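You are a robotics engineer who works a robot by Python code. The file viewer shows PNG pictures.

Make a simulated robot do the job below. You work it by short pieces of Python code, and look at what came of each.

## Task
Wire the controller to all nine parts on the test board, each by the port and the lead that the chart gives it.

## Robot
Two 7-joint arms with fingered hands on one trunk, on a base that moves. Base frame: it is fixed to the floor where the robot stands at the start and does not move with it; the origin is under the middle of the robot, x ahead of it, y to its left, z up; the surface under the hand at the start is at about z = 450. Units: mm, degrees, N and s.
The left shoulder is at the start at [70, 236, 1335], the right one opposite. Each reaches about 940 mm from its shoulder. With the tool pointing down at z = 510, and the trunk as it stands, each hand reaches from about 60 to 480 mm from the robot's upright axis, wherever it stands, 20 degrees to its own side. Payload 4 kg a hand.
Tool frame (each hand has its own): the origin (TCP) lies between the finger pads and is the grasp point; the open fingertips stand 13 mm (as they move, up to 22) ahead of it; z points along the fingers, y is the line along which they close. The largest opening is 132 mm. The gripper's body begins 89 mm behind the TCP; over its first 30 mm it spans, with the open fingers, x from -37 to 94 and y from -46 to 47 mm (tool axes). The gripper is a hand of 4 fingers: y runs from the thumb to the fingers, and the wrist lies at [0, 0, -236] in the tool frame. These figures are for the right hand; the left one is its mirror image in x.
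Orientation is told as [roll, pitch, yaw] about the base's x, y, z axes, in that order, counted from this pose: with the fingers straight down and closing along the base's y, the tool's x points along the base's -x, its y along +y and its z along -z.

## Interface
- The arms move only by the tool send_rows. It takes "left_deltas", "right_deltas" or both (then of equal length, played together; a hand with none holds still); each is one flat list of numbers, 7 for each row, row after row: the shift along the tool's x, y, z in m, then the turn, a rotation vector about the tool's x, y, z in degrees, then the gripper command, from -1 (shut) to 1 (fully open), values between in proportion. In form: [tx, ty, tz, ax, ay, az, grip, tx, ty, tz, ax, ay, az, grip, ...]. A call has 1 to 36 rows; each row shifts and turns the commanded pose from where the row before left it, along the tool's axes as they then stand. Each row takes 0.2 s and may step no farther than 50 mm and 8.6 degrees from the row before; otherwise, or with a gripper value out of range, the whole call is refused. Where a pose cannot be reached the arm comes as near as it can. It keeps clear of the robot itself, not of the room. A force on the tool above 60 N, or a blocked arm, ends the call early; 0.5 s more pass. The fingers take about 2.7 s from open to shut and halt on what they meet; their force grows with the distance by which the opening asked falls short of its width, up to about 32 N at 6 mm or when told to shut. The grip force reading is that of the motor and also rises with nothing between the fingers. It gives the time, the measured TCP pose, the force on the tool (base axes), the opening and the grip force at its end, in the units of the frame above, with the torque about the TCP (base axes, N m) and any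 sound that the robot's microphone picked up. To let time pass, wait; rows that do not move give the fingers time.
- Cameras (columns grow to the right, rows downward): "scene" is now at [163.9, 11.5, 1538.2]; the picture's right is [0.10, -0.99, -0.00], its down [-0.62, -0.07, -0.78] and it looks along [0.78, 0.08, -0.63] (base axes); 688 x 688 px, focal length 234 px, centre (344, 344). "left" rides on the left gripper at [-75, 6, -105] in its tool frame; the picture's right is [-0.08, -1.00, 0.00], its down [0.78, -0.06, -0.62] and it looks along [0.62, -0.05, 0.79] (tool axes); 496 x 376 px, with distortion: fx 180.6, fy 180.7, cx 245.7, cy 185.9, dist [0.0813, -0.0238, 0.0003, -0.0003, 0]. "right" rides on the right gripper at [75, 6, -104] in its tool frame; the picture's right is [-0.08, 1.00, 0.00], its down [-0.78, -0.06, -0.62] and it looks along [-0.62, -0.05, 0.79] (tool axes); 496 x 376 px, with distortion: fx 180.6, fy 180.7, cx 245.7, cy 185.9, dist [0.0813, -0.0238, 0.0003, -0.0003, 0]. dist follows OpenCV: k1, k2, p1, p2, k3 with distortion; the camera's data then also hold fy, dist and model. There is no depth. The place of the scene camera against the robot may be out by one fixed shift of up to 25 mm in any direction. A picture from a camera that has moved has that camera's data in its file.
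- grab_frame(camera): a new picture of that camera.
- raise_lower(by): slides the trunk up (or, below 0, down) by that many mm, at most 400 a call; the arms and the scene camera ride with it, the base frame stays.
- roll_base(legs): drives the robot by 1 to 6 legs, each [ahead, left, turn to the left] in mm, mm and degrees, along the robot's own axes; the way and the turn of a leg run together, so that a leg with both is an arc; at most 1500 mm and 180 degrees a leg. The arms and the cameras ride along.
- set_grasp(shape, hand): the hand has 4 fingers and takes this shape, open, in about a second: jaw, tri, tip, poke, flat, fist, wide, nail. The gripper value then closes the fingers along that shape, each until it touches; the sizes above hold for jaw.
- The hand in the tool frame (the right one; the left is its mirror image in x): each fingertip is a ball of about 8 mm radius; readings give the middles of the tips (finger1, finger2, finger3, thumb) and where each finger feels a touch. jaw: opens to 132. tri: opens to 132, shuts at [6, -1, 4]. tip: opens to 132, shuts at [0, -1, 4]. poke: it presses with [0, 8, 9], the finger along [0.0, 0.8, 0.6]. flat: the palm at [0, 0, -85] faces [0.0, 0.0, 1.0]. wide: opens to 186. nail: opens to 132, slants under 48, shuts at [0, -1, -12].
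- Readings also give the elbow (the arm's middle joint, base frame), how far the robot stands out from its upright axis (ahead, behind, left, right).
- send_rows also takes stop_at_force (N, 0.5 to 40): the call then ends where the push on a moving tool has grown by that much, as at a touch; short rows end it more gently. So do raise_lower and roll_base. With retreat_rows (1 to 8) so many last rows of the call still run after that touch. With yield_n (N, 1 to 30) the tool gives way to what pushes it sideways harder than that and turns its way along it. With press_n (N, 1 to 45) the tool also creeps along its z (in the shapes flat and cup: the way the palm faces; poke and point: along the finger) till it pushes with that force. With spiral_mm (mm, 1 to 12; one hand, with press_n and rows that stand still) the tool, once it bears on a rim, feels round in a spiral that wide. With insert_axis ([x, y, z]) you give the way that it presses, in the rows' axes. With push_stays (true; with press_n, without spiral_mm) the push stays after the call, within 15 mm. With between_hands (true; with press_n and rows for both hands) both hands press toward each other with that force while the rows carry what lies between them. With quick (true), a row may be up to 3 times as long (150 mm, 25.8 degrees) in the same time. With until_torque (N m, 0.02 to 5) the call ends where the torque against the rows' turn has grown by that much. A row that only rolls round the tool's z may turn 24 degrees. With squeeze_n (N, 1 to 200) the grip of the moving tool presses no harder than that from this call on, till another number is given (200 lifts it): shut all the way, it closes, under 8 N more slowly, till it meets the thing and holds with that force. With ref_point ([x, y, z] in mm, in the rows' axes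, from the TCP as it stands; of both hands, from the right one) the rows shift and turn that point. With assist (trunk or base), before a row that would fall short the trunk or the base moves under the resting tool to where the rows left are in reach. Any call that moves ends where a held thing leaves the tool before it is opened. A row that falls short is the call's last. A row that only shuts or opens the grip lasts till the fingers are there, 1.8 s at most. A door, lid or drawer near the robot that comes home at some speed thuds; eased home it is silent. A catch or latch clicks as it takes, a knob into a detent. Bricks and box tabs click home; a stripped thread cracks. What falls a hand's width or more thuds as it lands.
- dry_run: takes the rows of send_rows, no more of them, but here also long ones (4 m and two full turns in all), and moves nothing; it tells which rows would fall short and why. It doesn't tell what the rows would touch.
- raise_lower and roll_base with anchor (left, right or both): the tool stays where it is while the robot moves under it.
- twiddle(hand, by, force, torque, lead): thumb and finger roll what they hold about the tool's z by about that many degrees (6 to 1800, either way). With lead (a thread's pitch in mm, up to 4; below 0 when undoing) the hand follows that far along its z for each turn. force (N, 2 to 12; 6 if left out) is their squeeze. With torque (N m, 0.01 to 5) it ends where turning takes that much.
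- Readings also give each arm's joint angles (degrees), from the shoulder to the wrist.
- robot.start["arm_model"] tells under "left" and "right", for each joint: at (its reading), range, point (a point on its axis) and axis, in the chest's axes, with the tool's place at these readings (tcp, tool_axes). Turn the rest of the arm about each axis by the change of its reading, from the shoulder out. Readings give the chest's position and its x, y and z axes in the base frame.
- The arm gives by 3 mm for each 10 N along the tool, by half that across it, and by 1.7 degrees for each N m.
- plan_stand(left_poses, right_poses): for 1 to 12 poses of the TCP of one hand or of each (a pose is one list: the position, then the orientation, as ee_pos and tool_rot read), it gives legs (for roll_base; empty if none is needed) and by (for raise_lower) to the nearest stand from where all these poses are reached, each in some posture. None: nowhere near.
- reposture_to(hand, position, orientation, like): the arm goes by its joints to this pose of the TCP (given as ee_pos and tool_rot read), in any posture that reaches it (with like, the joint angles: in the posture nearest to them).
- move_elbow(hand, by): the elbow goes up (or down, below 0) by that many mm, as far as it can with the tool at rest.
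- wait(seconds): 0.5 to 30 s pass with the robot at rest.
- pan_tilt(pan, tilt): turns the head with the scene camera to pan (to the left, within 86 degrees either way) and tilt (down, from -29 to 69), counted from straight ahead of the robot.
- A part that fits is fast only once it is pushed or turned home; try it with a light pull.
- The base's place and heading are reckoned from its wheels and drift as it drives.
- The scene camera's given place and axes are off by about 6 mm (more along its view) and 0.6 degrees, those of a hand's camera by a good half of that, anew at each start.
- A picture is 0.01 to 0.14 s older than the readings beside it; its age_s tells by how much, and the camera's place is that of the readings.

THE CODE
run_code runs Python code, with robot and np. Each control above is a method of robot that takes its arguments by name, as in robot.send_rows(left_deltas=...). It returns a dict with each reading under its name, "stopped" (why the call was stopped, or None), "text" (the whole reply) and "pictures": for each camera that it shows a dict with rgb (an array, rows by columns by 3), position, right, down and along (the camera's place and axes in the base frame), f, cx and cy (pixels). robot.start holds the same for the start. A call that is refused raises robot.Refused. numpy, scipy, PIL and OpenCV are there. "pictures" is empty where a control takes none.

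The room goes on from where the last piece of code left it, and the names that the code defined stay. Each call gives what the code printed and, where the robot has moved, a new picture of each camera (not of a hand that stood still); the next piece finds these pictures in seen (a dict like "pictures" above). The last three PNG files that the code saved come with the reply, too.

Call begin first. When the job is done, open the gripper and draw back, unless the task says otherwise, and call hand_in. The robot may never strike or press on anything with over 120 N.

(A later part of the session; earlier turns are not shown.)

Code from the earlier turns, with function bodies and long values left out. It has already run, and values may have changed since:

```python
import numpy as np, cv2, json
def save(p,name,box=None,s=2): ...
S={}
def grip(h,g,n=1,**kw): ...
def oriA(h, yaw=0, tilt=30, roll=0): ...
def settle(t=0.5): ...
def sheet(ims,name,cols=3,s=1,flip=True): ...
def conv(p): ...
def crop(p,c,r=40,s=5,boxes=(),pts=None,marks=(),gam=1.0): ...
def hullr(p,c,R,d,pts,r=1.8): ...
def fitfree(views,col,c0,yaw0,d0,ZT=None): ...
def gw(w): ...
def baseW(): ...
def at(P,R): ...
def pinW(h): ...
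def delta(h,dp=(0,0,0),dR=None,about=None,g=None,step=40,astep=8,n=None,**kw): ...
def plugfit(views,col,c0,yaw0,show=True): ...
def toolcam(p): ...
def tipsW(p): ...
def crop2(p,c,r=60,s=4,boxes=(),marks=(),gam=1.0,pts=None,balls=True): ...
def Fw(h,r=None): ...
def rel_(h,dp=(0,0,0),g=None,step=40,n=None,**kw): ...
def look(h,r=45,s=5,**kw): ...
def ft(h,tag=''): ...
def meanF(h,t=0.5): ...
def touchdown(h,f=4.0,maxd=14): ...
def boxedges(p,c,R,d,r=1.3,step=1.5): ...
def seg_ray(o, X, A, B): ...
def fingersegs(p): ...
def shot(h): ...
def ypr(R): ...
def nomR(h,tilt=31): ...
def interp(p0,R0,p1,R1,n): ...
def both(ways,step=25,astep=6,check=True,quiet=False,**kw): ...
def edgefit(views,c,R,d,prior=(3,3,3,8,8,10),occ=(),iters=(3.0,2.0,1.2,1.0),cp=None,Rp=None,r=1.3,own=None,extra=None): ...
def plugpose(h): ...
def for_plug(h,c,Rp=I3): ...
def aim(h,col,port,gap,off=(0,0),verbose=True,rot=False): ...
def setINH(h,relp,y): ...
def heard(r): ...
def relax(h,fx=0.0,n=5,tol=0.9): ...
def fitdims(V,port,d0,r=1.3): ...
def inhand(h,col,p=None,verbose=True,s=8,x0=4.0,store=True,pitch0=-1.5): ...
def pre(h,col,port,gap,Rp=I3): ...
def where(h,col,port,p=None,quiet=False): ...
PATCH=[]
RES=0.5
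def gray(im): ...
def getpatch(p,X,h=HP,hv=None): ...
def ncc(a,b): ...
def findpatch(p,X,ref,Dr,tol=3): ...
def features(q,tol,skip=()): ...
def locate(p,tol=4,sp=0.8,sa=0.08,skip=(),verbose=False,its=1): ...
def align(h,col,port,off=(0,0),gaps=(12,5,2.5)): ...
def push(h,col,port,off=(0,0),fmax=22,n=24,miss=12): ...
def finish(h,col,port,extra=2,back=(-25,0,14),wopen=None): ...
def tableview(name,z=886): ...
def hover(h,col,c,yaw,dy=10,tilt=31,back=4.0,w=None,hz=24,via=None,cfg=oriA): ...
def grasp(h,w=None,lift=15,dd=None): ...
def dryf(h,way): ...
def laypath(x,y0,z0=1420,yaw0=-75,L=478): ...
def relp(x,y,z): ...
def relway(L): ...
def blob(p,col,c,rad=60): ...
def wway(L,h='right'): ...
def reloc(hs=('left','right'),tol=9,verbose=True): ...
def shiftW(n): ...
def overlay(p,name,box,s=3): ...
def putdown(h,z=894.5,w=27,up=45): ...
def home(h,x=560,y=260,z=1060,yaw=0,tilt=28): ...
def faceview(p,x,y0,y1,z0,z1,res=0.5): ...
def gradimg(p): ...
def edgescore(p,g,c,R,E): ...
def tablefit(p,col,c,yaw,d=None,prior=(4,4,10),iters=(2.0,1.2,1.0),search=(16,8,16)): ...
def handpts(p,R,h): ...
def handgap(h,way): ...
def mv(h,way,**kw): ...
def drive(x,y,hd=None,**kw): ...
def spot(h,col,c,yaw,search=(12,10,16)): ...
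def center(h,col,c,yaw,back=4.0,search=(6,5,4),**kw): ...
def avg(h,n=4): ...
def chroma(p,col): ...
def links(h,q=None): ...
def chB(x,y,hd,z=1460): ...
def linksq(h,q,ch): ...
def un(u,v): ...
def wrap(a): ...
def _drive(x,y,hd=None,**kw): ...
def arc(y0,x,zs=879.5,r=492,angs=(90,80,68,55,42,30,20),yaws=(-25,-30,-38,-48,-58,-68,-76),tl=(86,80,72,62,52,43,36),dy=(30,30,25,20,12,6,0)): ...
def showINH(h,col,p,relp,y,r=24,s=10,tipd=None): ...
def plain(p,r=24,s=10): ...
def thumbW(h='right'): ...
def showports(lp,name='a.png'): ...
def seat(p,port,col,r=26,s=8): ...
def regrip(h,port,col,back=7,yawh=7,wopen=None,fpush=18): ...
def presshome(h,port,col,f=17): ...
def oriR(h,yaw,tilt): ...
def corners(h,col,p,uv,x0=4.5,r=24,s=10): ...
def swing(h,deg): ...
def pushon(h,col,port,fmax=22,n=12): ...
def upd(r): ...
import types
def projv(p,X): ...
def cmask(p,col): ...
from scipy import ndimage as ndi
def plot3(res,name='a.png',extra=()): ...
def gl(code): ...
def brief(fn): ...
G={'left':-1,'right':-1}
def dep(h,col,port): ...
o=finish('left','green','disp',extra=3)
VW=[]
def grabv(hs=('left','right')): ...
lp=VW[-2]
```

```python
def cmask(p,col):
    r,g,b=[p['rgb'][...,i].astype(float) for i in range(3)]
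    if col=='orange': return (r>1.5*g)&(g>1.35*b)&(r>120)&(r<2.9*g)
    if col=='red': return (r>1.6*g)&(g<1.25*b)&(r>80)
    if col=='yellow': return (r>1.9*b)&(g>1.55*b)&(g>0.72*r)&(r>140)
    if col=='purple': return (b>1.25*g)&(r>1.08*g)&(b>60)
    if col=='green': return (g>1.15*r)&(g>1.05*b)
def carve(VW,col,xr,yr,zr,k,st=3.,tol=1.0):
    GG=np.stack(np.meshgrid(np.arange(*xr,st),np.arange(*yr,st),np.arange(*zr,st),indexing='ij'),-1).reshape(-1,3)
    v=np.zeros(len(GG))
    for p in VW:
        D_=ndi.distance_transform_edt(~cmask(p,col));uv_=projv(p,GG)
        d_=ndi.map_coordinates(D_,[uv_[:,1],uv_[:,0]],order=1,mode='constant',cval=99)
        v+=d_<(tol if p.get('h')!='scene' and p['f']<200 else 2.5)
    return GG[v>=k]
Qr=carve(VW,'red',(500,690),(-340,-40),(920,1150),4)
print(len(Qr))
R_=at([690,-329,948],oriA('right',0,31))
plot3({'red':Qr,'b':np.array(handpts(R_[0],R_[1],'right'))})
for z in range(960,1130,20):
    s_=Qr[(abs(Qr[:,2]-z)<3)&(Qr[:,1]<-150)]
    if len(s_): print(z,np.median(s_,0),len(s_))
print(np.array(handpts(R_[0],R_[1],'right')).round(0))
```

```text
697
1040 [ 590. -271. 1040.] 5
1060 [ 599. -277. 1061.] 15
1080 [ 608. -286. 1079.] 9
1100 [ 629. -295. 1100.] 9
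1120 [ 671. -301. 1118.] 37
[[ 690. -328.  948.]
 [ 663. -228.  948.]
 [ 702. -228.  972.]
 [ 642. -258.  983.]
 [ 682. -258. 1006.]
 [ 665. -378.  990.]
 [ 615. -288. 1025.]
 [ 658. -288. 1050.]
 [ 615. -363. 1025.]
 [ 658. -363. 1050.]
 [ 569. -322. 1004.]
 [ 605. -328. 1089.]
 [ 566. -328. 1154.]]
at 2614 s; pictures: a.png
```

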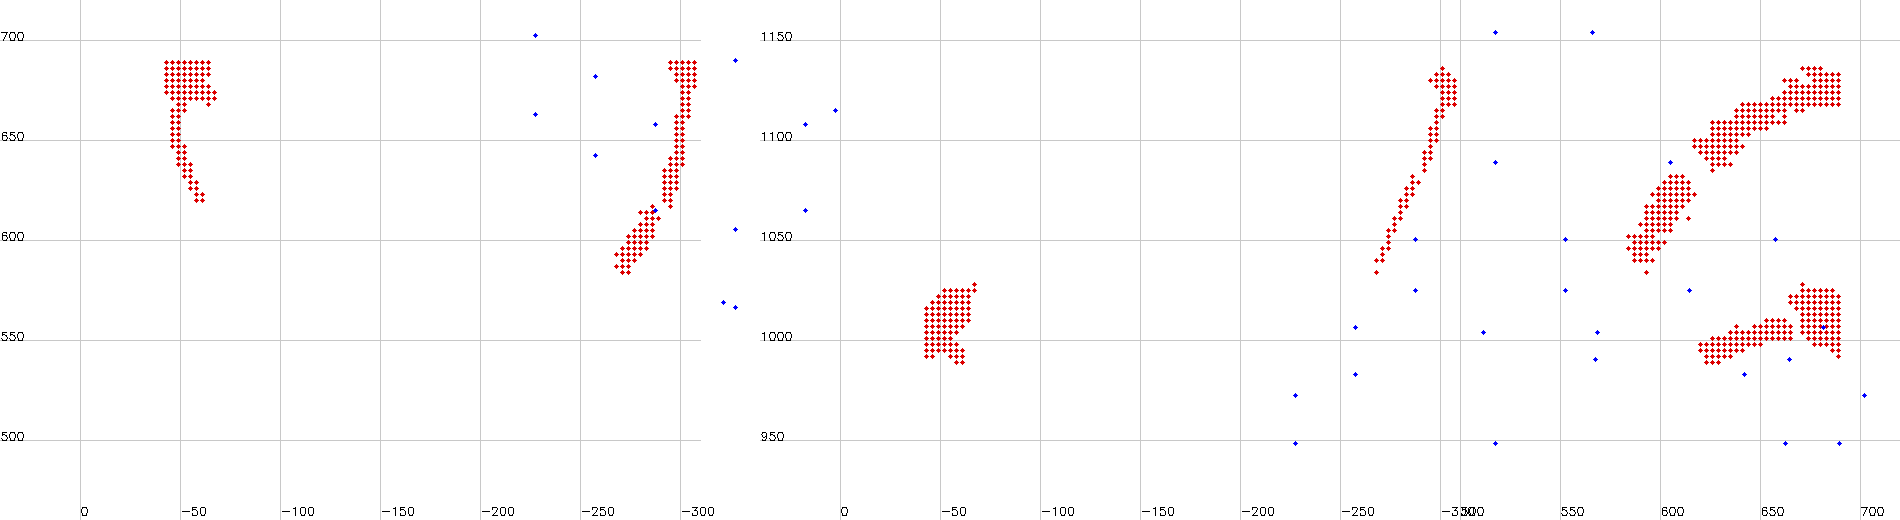

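```python
brief(regrip);print();brief(presshome);print();brief(finish);print();brief(relax);print();brief(seat)
print(S['right_grip_width'],G)
```

```text
regrip h 'left' -1 1 s DIM TYPE col d oriA h, s yawh * 32 R PORT port -13 back - 0 3.0 + P mv h at P (-45, 0, 28) + R gw wopen d 1 9 + 10 3 ('g', 'step', 'astep') settle (-14, 0, 9) (0, 0, 0) dd locate shot h port ('skip',) p toolcam p rel_ h, P dd + o, Rt PIN @ + - 4 ('step',) settle locate shot h port ('skip',) p toolcam p print 'pinch err' o, Rt PIN @ + P - round 1 meanF h round 1 seat p, port col 36 6 ('r', 's')

presshome ims range 14 i meanF h F rel_ h 1.5 np clip F 1 0.08 * -0.3 0.3 np clip F 2 0.08 * -0.3 0.3 r heard r hd meanF h heard S += hd locate shot h port ('skip',) p toolcam p S get h '_touch' + 0 4 * t print ' ' o, Rt PIN @ + PORT port - round 1 F round 1 t 0 t 2 'idle' '' hd '' F 0 f ims append seat port, col 36 6 ('r', 's') relax h 1.5 ('tol',) relax h 3.5 1.0 ('tol',) F2 locate shot h port ('skip',) p toolcam p print 'pulled' F2 round 1 o, Rt PIN @ + PORT port - round 1 relax h 1.5 ('tol',) grip h gw DIM TYPE col 1 9 + rel_ h (-25, 0, 14) 6 ('step',) settle ims append seat locate avg h port, col 36 6 ('r', 's') ims

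finish range extra i rel_ h (1.5, 0, 0) r meanF h F F 0 -16 where h, col port True ('quiet',) 0 e0 relax h 1.5 ('tol',) where h, col port True ('quiet',) 0 e1 relax h 3.0 1.2 ('tol',) F2 where h, col port True ('quiet',) 0 e2 relax h 1.5 ('tol',) print 'depth pushed %.1f (%.1f N), free %.1f, pulled %.1f (%.1f N)' e0 0 extra 0 0 e1 0 e2 0 F2 0 % grip h gw wopen DIM TYPE col 1 7 + r print heard r '' '' ('end',) rel_ h, back 6 ('step',) r settle DONE add port print 'released' port Fw h round 1 r 'stopped' '' locate shot h p PORT port (13, 0, 0) - c0 crop p, c0 30 6 c0 I3 DIM TYPE col 0.7 ('r', 's', 'boxes', 'gam')

relax range n i meanF h fx 0 0 - E np abs E max tol F rel_ h np clip E (0.42, 0.25, 0.25) * -5 5 2.5 ('step',) r heard r print heard r

seat PORT port (13, 0, 0) - c0 crop p, c0 r, s c0 I3 DIM TYPE col 0.7 ('r', 's', 'boxes', 'gam')
27.4 {'left': -0.5824324324324325, 'right': -0.5824324324324325}
at 2614 s; pictures: none, as the robot has not moved
```

```python
drive(-16,-200,0)
settle(); reloc()
Rr=oriA('right',9,32)
mv('right',[at([625,-455,1120],Rr),at([635,-450,985],Rr)])
print(pinW('right'),Fw('right'))
mv('right',at([640,-385,980],Rr),step=12)
print(pinW('right'),Fw('right'))
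```

```text
base (array([  -8.24, -202.37]), np.float64(0.11241872278475284)) 
reloc 22 [0.2  0.75 0.07] maxres 1.6 base (array([  -8.72, -201.79]), np.float64(0.03983392242665218))
right at [ 634.1 -452.5  991. ] err [ 1.6 -3.3  2.4] 0.1 F [-2.  -0.8 -0.9] w 27.4 q [  12.   -8.   14.   95.   -8.  -75. -105.]  
[ 636.56 -453.31  987.35] [-1.96 -0.76 -0.9 ]
[ 638.02 -383.04  977.16] [ 0.22 -0.21 -0.3 ]
at 2621 s; pictures: scene, right, left
```

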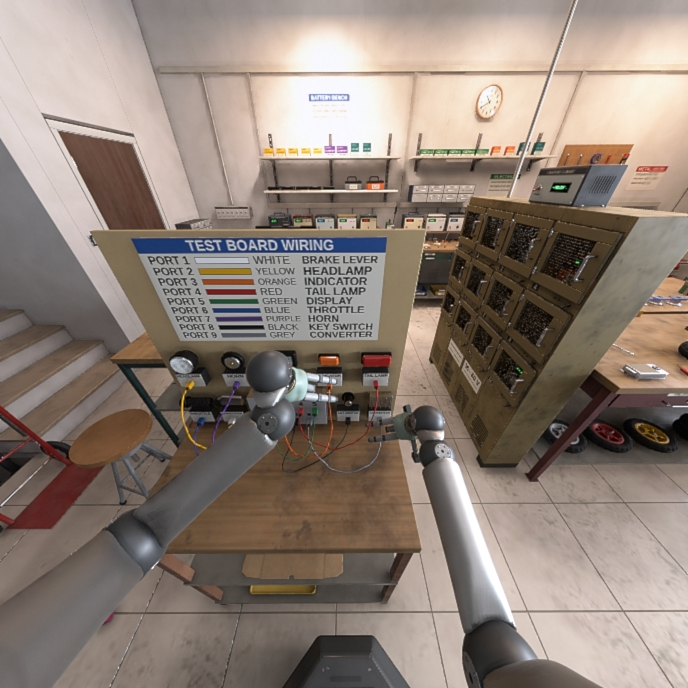

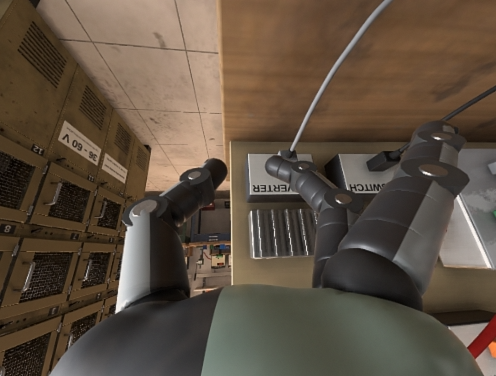

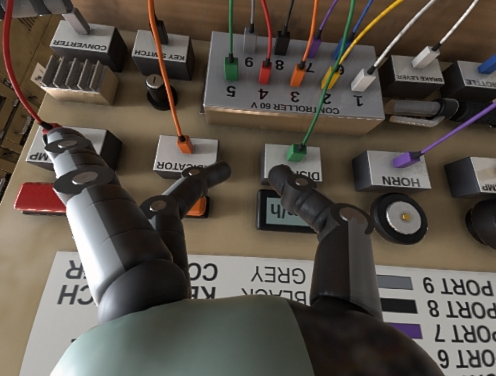

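```python
mv('right',at([643,-329,975],Rr),step=8)
print(pinW('right'),meanF('right'))
settle()
lp=locate(avg('right',4)); s0=seat(lp,'conv','grey',36,6)
o=regrip('right','conv','grey',back=8,yawh=9)
sheet([s0,o],'a.png',cols=2)
print(S.get('right_touch'))
```

```text
[ 644.05 -329.31  975.36] [-0.13 -0.23 -0.16]
pinch err [ 0.4  1.6 -0.1] [-0.1  0.1 -0.3]
None
at 2630 s; pictures: scene, right, a.png
```

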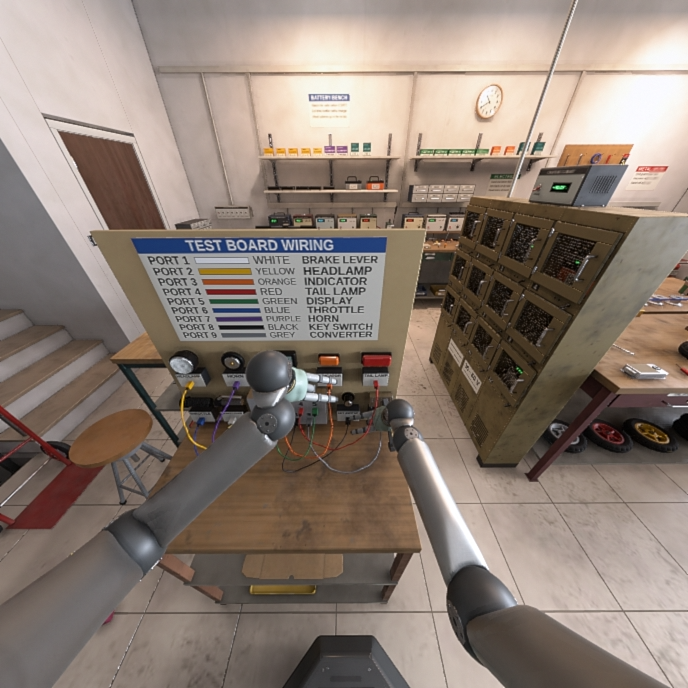

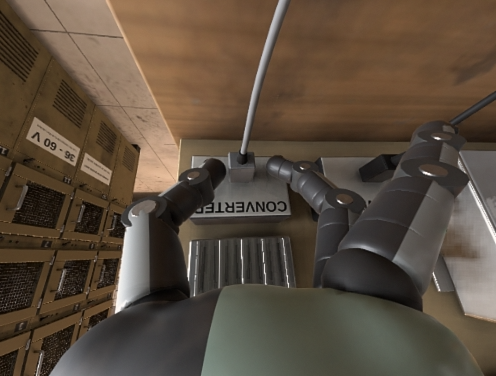

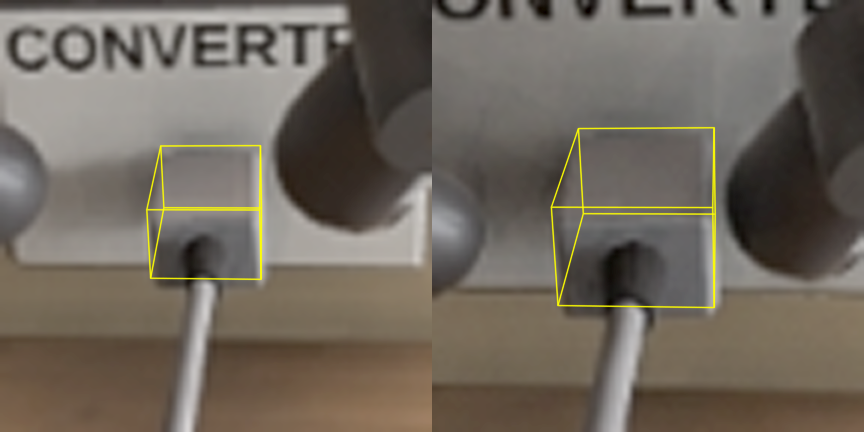

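```python
rel_('right',[-1,-2.2,-0.5]); settle()
grip('right',-1); settle()
print(S['right_grip_width'],S['right_finger_force'],meanF('right'))
relax('right')
i0=seat(locate(avg('right',4)),'conv','grey',36,6)
ims=presshome('right','conv','grey',f=18)
sheet([i0]+list(ims),'a.png',cols=3)
```

```text
14.7 31.6 [ 2.05 -1.94  0.35]
  [-21.5  -3.9   2.1] [-2.   2.1  0.7]  
  [-21.3  -3.9   2. ] [-4.8  1.8  0.7]  
  [-20.3  -3.6   1.5] [-7.1  0.9  1.9]  
  [-19.5  -3.2   1.6] [-9.7 -0.4  1.5]  
  [-18.   -3.3   1.6] [-10.3   0.3   1.9]  
  [-18.3  -3.4   2. ] [-11.8   0.6   2. ]  
  [-18.   -3.3   2.2] [-15.4   0.5   2.8]  
  [-16.7  -3.8   1.7] [-17.4   0.7   1.6]  
  [-16.3  -3.8   1.6] [-20.   -0.    2.9]  
pulled [3.7 0.2 0.2] [-18.1  -3.6   2.4]
at 2670 s; pictures: scene, right, a.png
```

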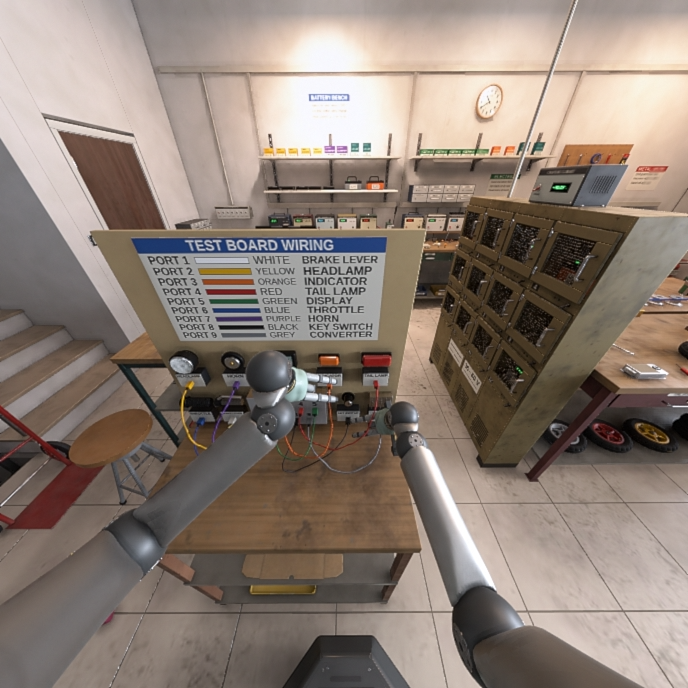

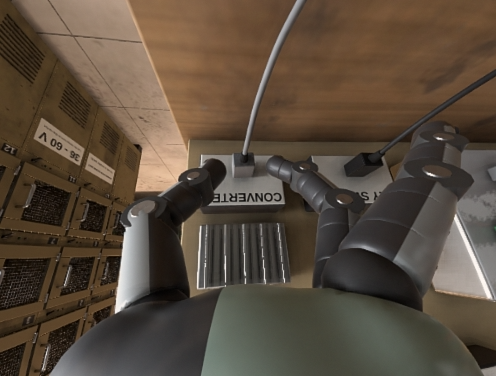

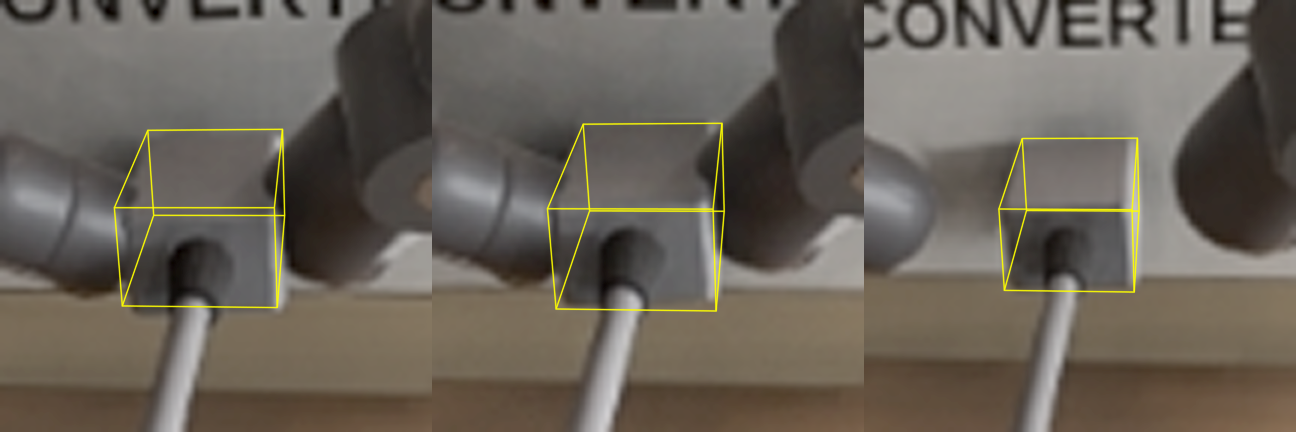

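```python
mv('right',at([643,-332,975],Rr),step=8)
mv('right',at([635,-450,985],Rr),step=15)
print(Fw('right'))
mv('right',[at([625,-455,1120],Rr),at([580,-440,1200],oriA('right',0,36)),at([580,-330,1200],oriA('right',0,36))])
settle()
lp=locate(avg('right',6))
sheet([seat(lp,'conv','grey'),seat(lp,'key','black'),seat(lp,'tail','red'),seat(lp,'p5','green')],'a.png',cols=4)
```

```text
[-0.06 -0.5  -0.7 ]
Traceback (most recent call last):
  File "code279", line 4, in <module>
    mv('right',[at([625,-455,1120],Rr),at([580,-440,1200],oriA('right',0,36)),at([580,-330,1200],oriA('right',0,36))])
    ~~^^^^^^^^^^^^^^^^^^^^^^^^^^^^^^^^^^^^^^^^^^^^^^^^^^^^^^^^^^^^^^^^^^^^^^^^^^^^^^^^^^^^^^^^^^^^^^^^^^^^^^^^^^^^^^^^
  File "code97", line 17, in mv
    if g<65: raise RuntimeError('hands too near: %.0f'%g)
             ^^^^^^^^^^^^^^^^^^^^^^^^^^^^^^^^^^^^^^^^^^^^
RuntimeError: hands too near: 63
at 2673 s; pictures: scene, right
```

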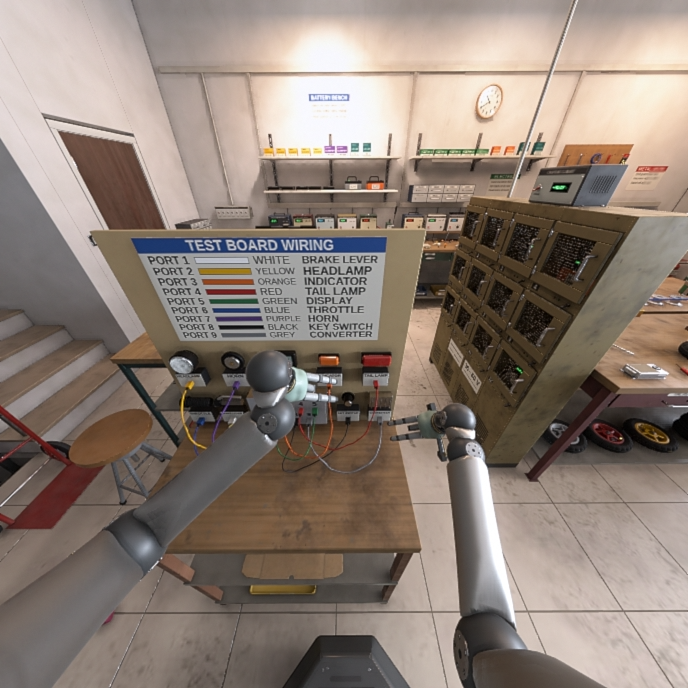

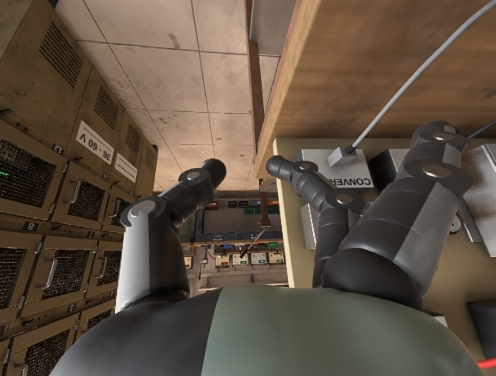

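```python
settle(); lp0=locate(avg('right',6))
mv('right',[at([625,-455,1120],Rr),at([580,-440,1200],oriA('right',0,36)),at([580,-390,1200],oriA('right',0,36))])
settle()
lp=locate(avg('right',6))
sheet([seat(lp0,'conv','grey',36,6)[:416,:416],seat(lp,'conv','grey'),seat(lp,'key','black'),seat(lp,'tail','red')],'a.png',cols=4)
```

```text
at 2676 s; pictures: scene, right, a.png
```

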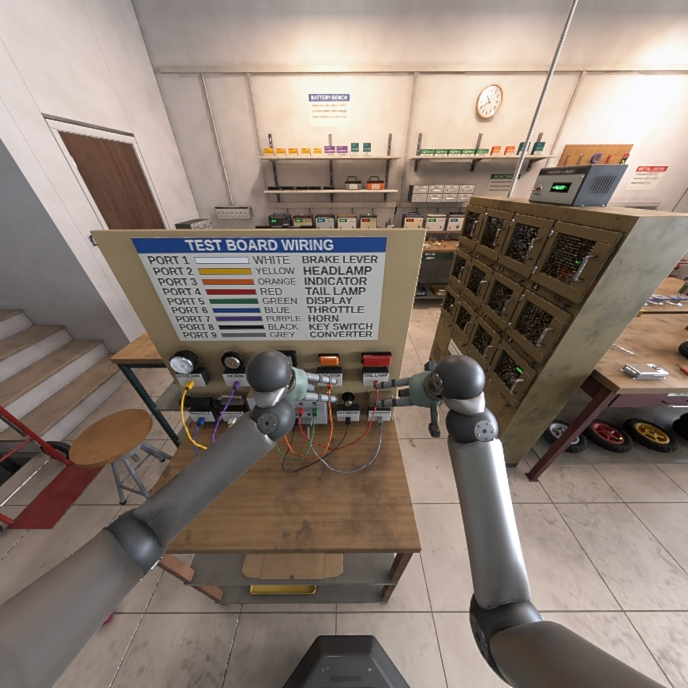

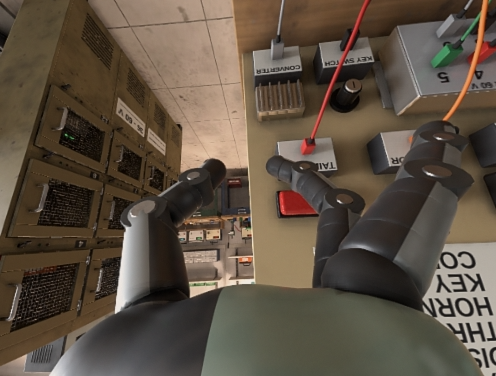

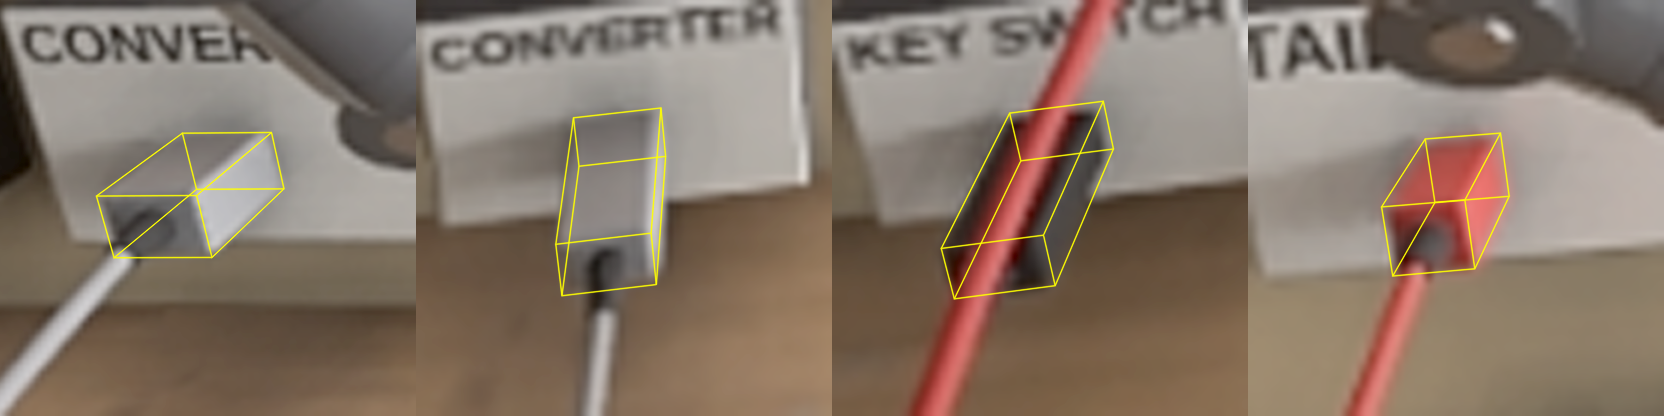

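```python
VW=[]
drive(-16,-60,0); settle(); reloc(); grabv(('left',)); VW.append(shot('scene'))
drive(-16,80,0); settle(); reloc(); grabv(('left',)); VW.append(shot('scene'))
lp=VW[-2]
tiles=[seat(lp,'brake','white'),seat(lp,'thr','blue'),seat(lp,'head','yellow'),seat(lp,'horn','purple')]
mv('left',at([560,330,1195],oriA('left',0,30))); grabv(('left',)); lp=VW[-1]
tiles+=[seat(lp,'brake','white'),seat(lp,'thr','blue'),seat(lp,'head','yellow'),seat(lp,'horn','purple')]
mv('left',at([490,300,1120],oriA('left',0,28))); grabv(('left',))
mv('left',at([480,190,1110],oriA('left',0,28))); grabv(('left',))
sheet(tiles,'a.png',cols=4)
print(len(VW),baseW(),pinW('right'))
```

```text
base (array([-18.01, -57.68]), np.float64(-0.16016607757336487)) 
reloc 34 [ 0.47  1.29 -0.03] maxres 2.0 base (array([-18.51, -59.6 ]), np.float64(-0.12684833971530907))
base (array([-16.09,  77.92]), np.float64(-0.12684833971530907)) 
reloc 31 [-0.63 -0.34  0.  ] maxres 1.7 base (array([-15.38,  78.06]), np.float64(-0.12794782157621398))
7 (array([-15.38,  78.06]), np.float64(-0.12794782157621398)) [ 574.58 -110.66 1199.31]
at 2687 s; pictures: scene, right, left, a.png
```

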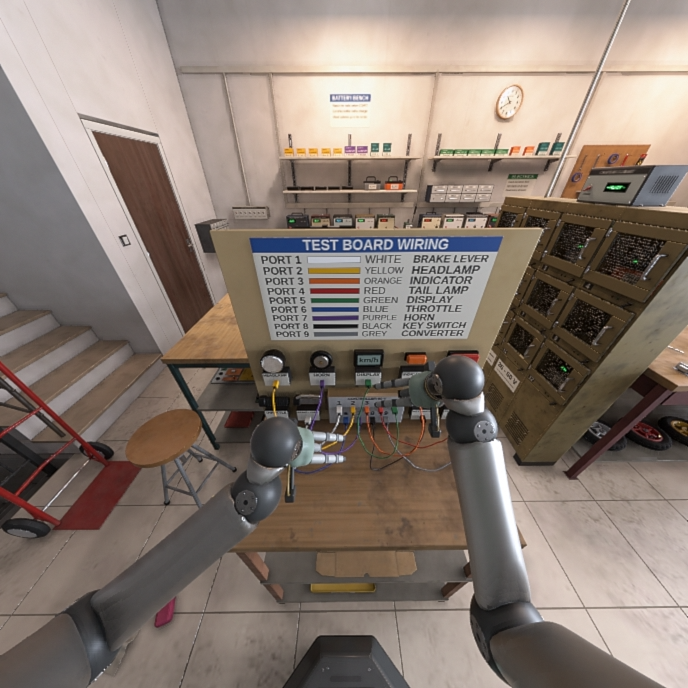

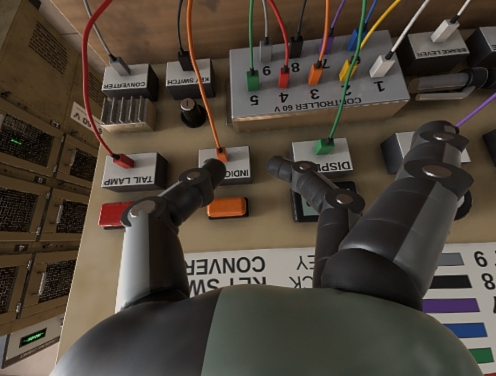

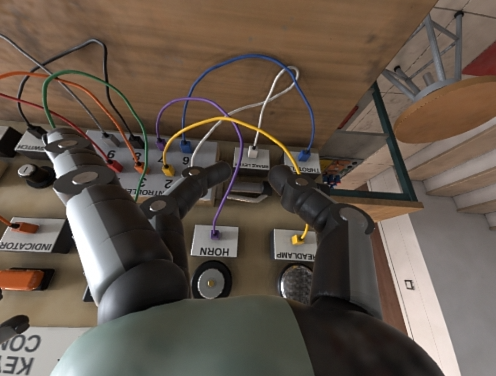

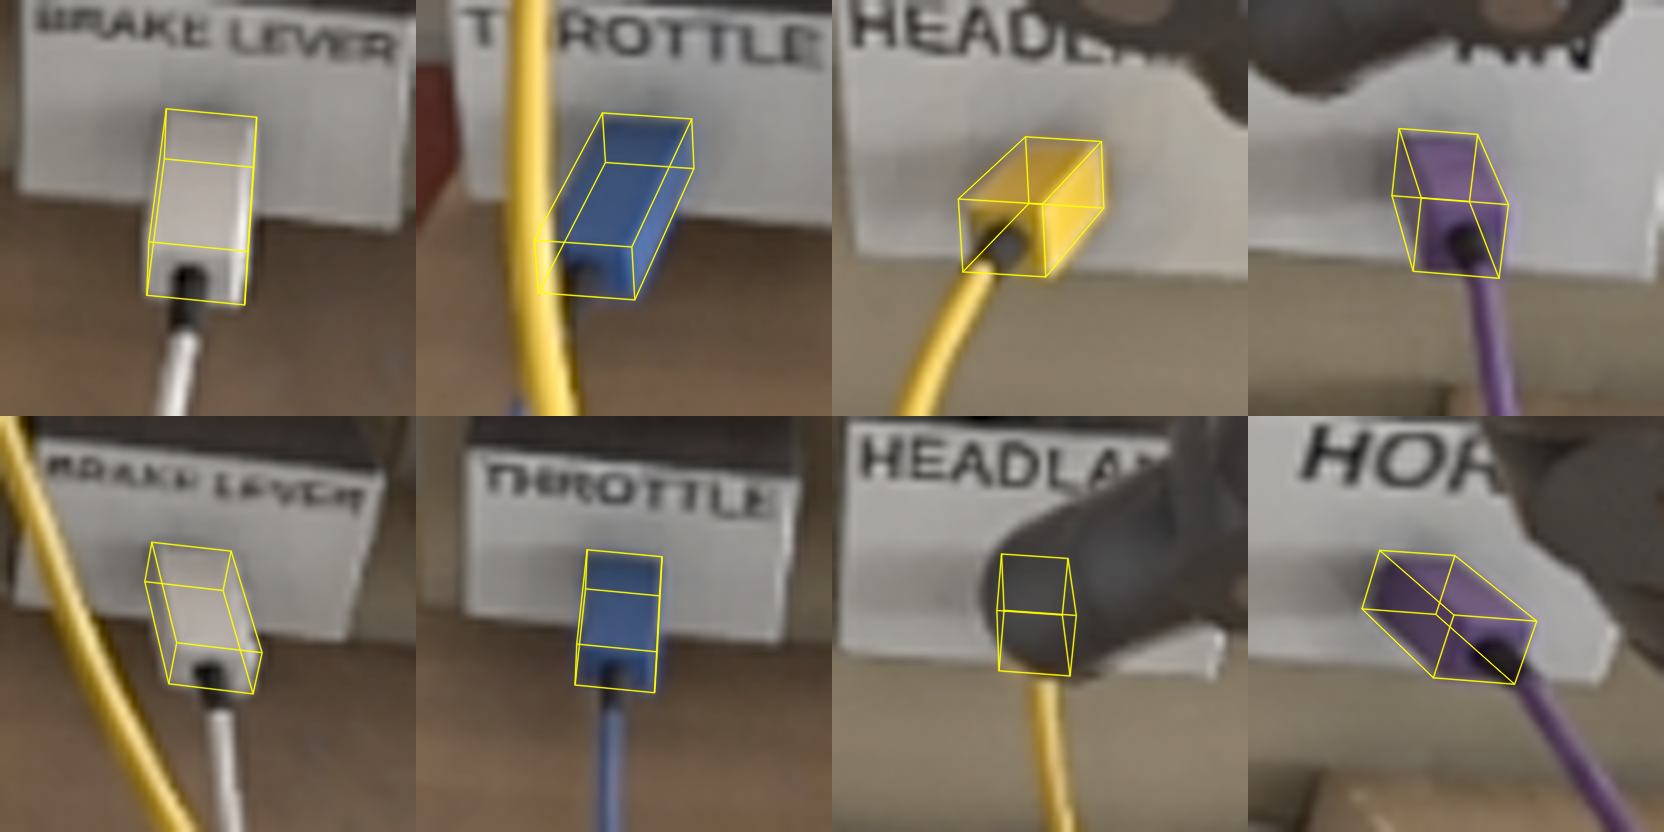

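```python
Qy=carve(VW,'yellow',(500,690),(20,340),(920,1150),5)
Qp=carve(VW,'purple',(500,690),(0,260),(885,1150),5)
print(len(Qy),len(Qp))
R_=at([690,212,946],oriA('left',-9,32))
HP=np.array(handpts(R_[0],R_[1],'left'));print(HP.round(0))
sh=np.array([0,-310,0])
plot3({'orange':Qy+sh,'red':Qp+sh,'b':HP+sh})
```

```text
354 359
[[ 690.  211.  946.]
 [ 686.  110.  970.]
 [ 647.  116.  946.]
 [ 670.  143. 1004.]
 [ 631.  149.  980.]
 [ 672.  264.  988.]
 [ 650.  177. 1048.]
 [ 608.  183. 1021.]
 [ 662.  251. 1048.]
 [ 620.  257. 1021.]
 [ 568.  224. 1000.]
 [ 604.  224. 1085.]
 [ 564.  231. 1150.]]
at 2687 s; pictures: a.png
```

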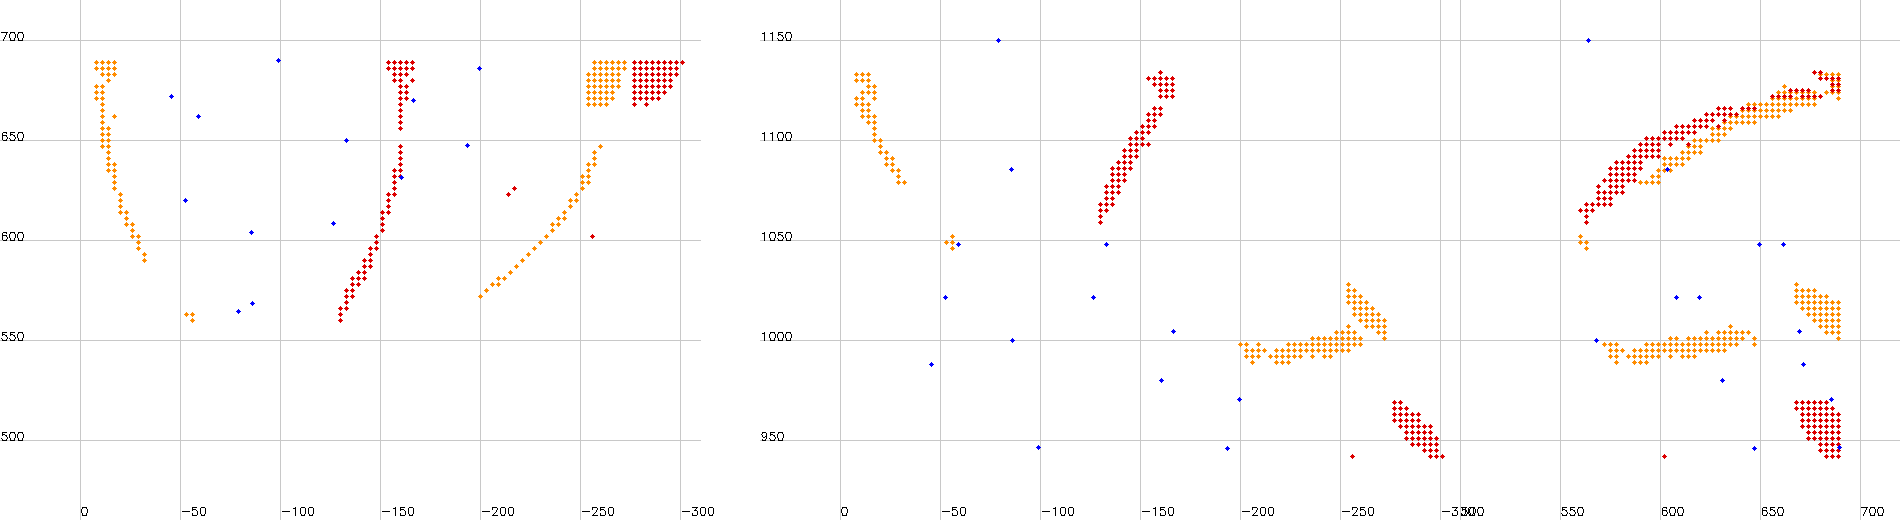

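```python
from scipy.interpolate import CubicSpline
from scipy.optimize import least_squares as _ls
_cm0=cmask
def cmask2(p,col):
    r,g,b=[p['rgb'][...,i].astype(float) for i in range(3)]
    if col=='white': return (np.minimum(np.minimum(r,g),b)>135)&(abs(r-b)<35)
    if col=='blue': return (b>1.2*r)&(b>1.1*g)&(b>60)
    return _cm0(p,col)
def fitcurve(col,K):
    K=np.array(K,float);n_=len(K);t=np.arange(n_);tt=np.linspace(0,n_-1,70)
    Ds=[ndi.gaussian_filter(ndi.distance_transform_edt(~cmask2(p,col))-0.5*np.minimum(ndi.distance_transform_edt(cmask2(p,col)),2)+1,0.7) for p in VW]
    def curve(x):
        K2=K.copy();K2[1:-1]=x.reshape(-1,3)
        return CubicSpline(t,K2)(tt)
    def rs(x):
        C=curve(x);out=[]
        for p,D_ in zip(VW,Ds):
            uv_=projv(p,C);out.append(ndi.map_coordinates(D_,[uv_[:,1],uv_[:,0]],order=1,mode='constant',cval=0)*(0.6 if p['f']>200 else 1))
        out.append(0.6*np.diff(C,2,axis=0).ravel());out.append(0.3*np.diff(np.linalg.norm(np.diff(C,axis=0),axis=1)))
        return np.concatenate(out)
    x=K[1:-1].ravel()
    for fs in (6,3,1.5): x=_ls(rs,x,loss='cauchy',f_scale=fs,diff_step=1e-3,max_nfev=40).x
    C=curve(x);print(col,'len',np.linalg.norm(np.diff(C,axis=0),axis=1).sum().round(),C[::7].round(0).tolist())
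    return C
CY=fitcurve('yellow',[(678,300,1123),(625,292,1102),(575,265,1062),(545,210,1020),(552,145,1000),(600,80,998),(666,48,1006)])
CP=fitcurve('purple',[(678,150,1123),(615,158,1106),(562,180,1062),(535,175,1000),(540,115,955),(595,50,940),(666,24,950)])
CW=fitcurve('white',[(678,212,940),(615,218,925),(560,235,895),(555,262,885),(575,225,900),(590,150,965),(666,96,1005)])
tl=[]
for p in (VW[2],VW[4],VW[5],VW[6]):
    im=cv2.resize(p['rgb'],None,fx=2,fy=2,interpolation=cv2.INTER_CUBIC)
    for C,c_ in ((CY,(255,0,0)),(CP,(0,255,0)),(CW,(0,0,255))):
        for u,v in projv(p,C):
            if abs(u)<2000 and abs(v)<2000: cv2.circle(im,(int(2*u+.5),int(2*v+.5)),1,c_,-1)
    tl.append(im[:560,100:800])
sheet(tl,'a.png',cols=2)
```

```text
yellow len 433.0 [[678.0, 300.0, 1123.0], [653.0, 298.0, 1116.0], [613.0, 287.0, 1092.0], [575.0, 266.0, 1060.0], [553.0, 233.0, 1028.0], [549.0, 195.0, 1004.0], [554.0, 159.0, 992.0], [567.0, 123.0, 990.0], [590.0, 89.0, 993.0], [625.0, 61.0, 1000.0]]
purple len 437.0 [[678.0, 150.0, 1123.0], [611.0, 158.0, 1105.0], [570.0, 176.0, 1072.0], [552.0, 182.0, 1030.0], [555.0, 162.0, 984.0], [566.0, 132.0, 950.0], [573.0, 119.0, 939.0], [575.0, 104.0, 938.0], [583.0, 77.0, 937.0], [611.0, 46.0, 941.0]]
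white len 431.0 [[678.0, 212.0, 940.0], [647.0, 215.0, 931.0], [599.0, 221.0, 913.0], [562.0, 232.0, 892.0], [560.0, 253.0, 877.0], [575.0, 267.0, 875.0], [579.0, 255.0, 894.0], [581.0, 216.0, 923.0], [593.0, 162.0, 953.0], [623.0, 115.0, 983.0]]
at 2687 s; pictures: a.png
```

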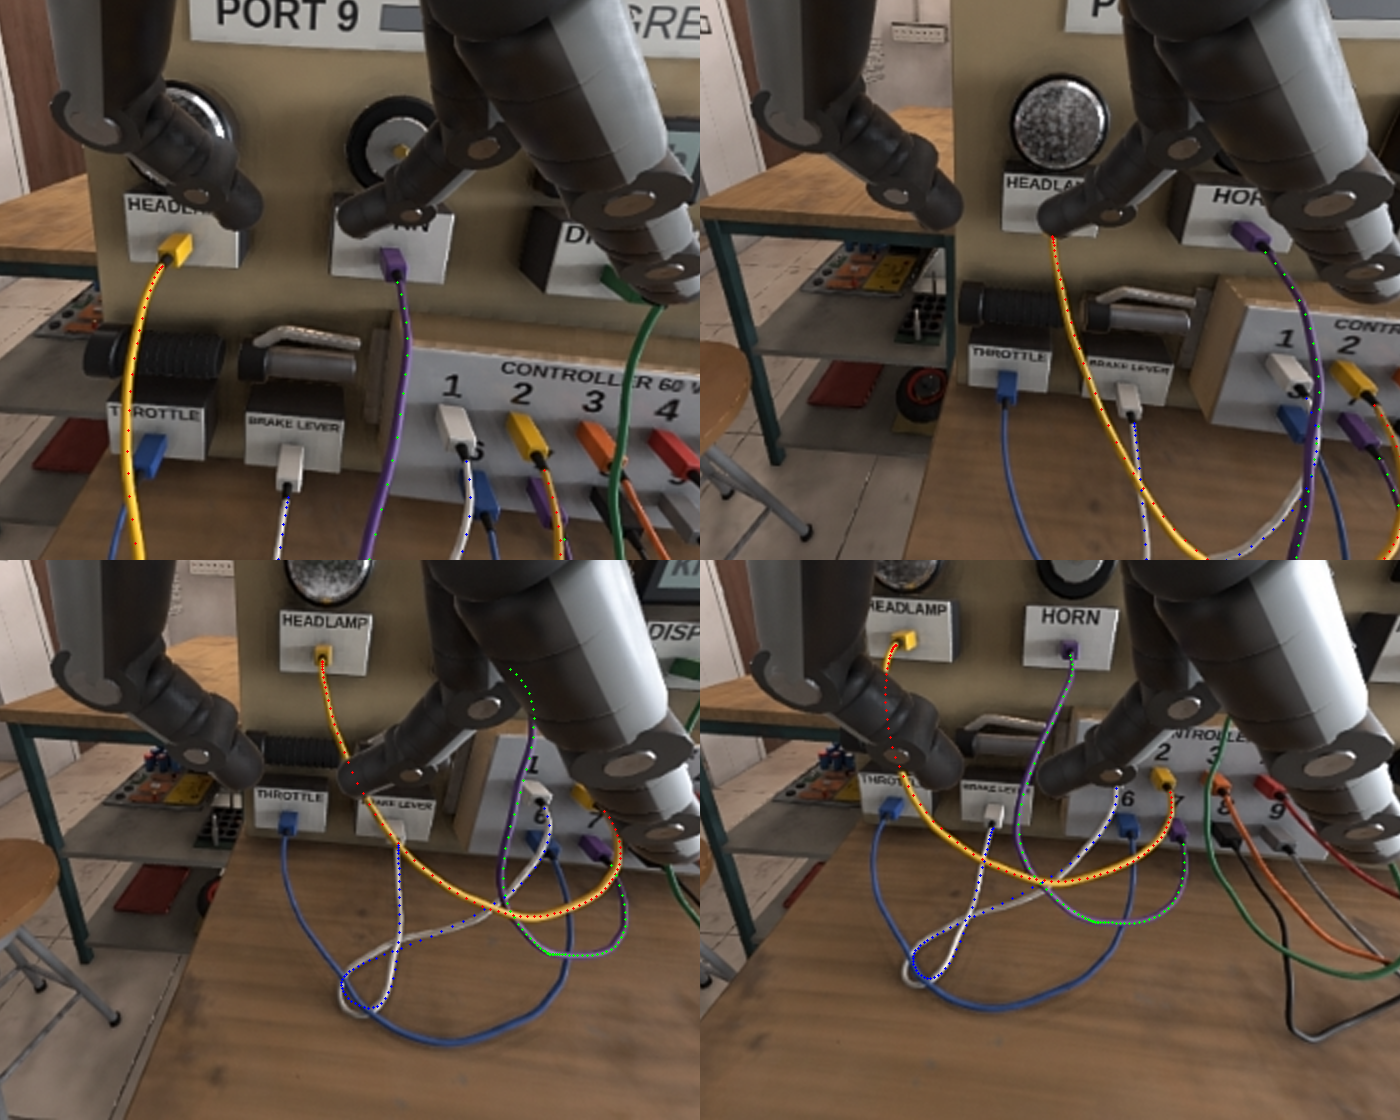

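```python
Rl=oriA('left',-9,32)
mv('left',[at([500,230,1150],oriA('left',0,32)),at([560,248,1195],oriA('left',-5,34)),at([648,248,1190],Rl)],g=-0.97)
grip('left',-0.97); settle(); reloc(('left',))
print(S['left_grip_width'],S['left_fingertips'])
mv('left',at([650,248,1150],Rl)); settle(); reloc(('left',))
for P_ in [(652,248,1110),(655,243,1070)]:
    mv('left',at(list(P_),Rl),step=8,stop_at_force=4)
    print(pinW('left'),meanF('left'),S.get('left_touch'))
```

```text
Traceback (most recent call last):
  File "code52", line 41, in features
    o2=[(X,findpatch(q,X,ref,D,min(tol,6))) for X,ref,D in PATCH];return ob+[(X,u,0.2) for X,u in o2 if u is not None]
           ~~~~~~~~~^^^^^^^^^^^^^^^^^^^^^^
  File "code52", line 28, in findpatch
    g=getpatch(p,X,HP+tol)
  File "code52", line 14, in getpatch
    im,uv=rect(p,X,[0,-1,0],[0,0,-1],h,hv or h,RES);H,Wd=p['rgb'].shape[:2]
          ~~~~^^^^^^^^^^^^^^^^^^^^^^^^^^^^^^^^^^^^^
  File "code20", line 14, in rect
    us=np.arange(-hu,hu+1e-6,res);vs=np.arange(-hv,hv+1e-6,res)
ValueError: The truth value of an array with more than one element is ambiguous. Use a.any() or a.all()
at 2691 s; pictures: scene, left
```

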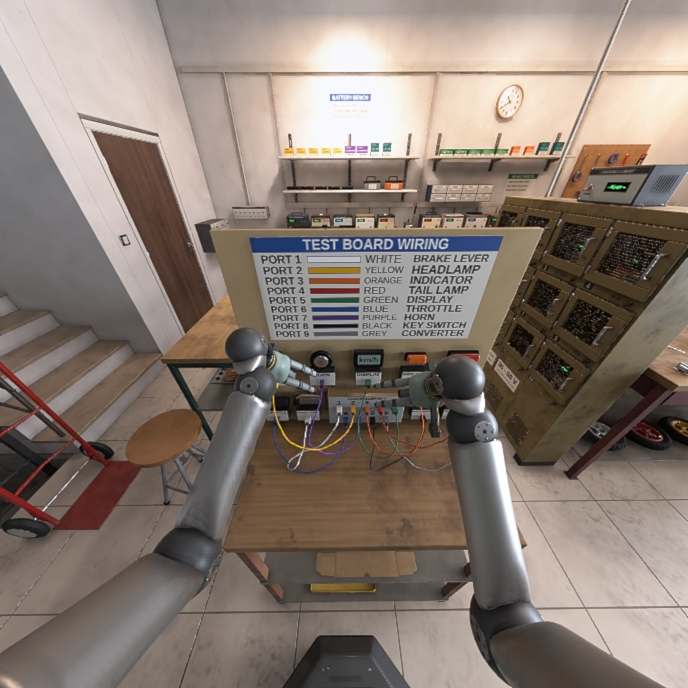

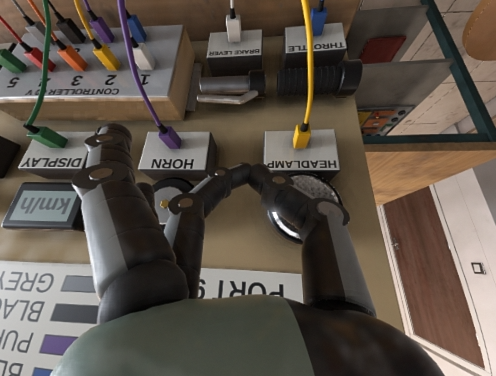

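```python
print(RES,PATCH[0][1].shape)
HP=(PATCH[0][1].shape[0]-1)*RES/2
print(HP)
mine={'CY','CP','CW','Qr','Qy','Qp','sh','tl','Rr','Rl','Pp','Rp_','F','lp','lp0','tiles','s0','i0','Pw','Rw','t','z','im','C','u','v','s_','P_','c_','k','s','i','dep','gl','brief','cmask','carve','projv','ims','okk','iml','imr','_w','mine'}
for k_,v_ in list(globals().items()):
    if isinstance(v_,types.FunctionType) and v_.__globals__ is globals():
        s__=gl(v_.__code__)&mine
        if s__: print(k_,s__)
reloc(('left',))
print(S['left_grip_width'],S['left_fingertips'],pinW('left'))
```

```text
0.5 (41, 41)
10.0
gl {'gl'}
carve {'projv', 'cmask'}
fitcurve {'projv'}
reloc 7 [ 1.74 -0.89 -0.04] maxres 0.9 base (array([-17.17,  78.47]), np.float64(-0.08918773621545029))
0.1 [[-23.3, 84.7, 1.0], [-0.2, 4.1, 4.7], [22.8, 82.1, 1.7], [0.2, -6.1, 2.3]] [ 647.24  250.45 1192.14]
at 2691 s; pictures: none, as the robot has not moved
```

```python
mv('left',at([650,252,1150],Rl)); settle(); reloc(('left',))
for P_ in [(652,252,1105),(655,243,1070)]:
    mv('left',at(list(P_),Rl),step=8,stop_at_force=4)
    print(pinW('left'),meanF('left'),S.get('left_touch'))
```

```text
left at [ 647.5  248.3 1150.8] err [-0.  -2.9 -2.8] 0.3 F [-0.4  0.6  0.4] w 0.1 q [  26.    1.  -14.  104.   33.  -98. -116.]  
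reloc 10 [-0.96  0.84  0.23] maxres 1.3 base (array([-15.9,  80.5]), np.float64(-0.31845317263318407))
[ 650.72  253.91 1106.05] [-0.31  0.2  -0.14] None
[ 655.88  243.77 1068.25] [-0.02  0.06  0.08] None
at 2698 s; pictures: scene, left
```

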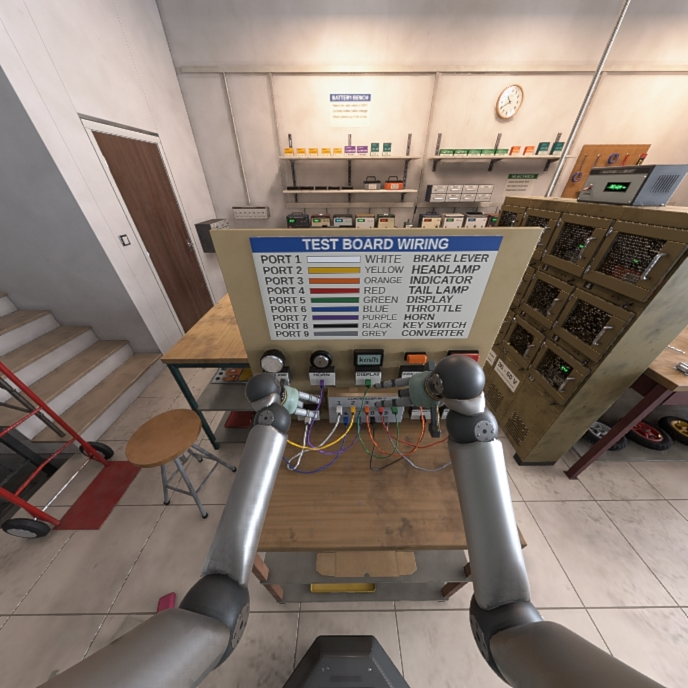

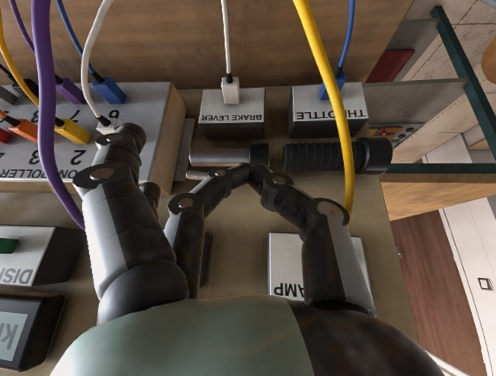

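```python
reloc(('left',))
tl=[]
for P_ in [(662,232,1030),(668,220,995),(672,213,970)]:
    mv('left',at(list(P_),Rl),step=8,stop_at_force=4)
    print(pinW('left'),meanF('left'),S.get('left_touch'))
    p=shot('left'); tl.append(p['rgb'])
    if P_[2]>980: reloc(('left',))
sheet(tl,'a.png',cols=3)
```

```text
reloc 9 [-0.16  0.47 -0.21] maxres 0.8 base (array([-16.02,  77.46]), np.float64(-0.11299629403458766))
[ 661.39  231.96 1031.27] [ 0.05 -0.24  0.11] None
reloc 8 [-0.7  -1.48  0.12] maxres 0.8 base (array([-15.14,  80.43]), np.float64(-0.23291441546928127))
[668.58 219.53 993.94] [ 0.16 -0.14 -0.15] None
reloc 5 [-0.21  0.59 -0.19] maxres 0.7 base (array([-15.19,  77.49]), np.float64(-0.04366370115309337))
[670.36 213.38 969.34] [0.21 0.38 0.09] None
at 2705 s; pictures: scene, left, a.png
```

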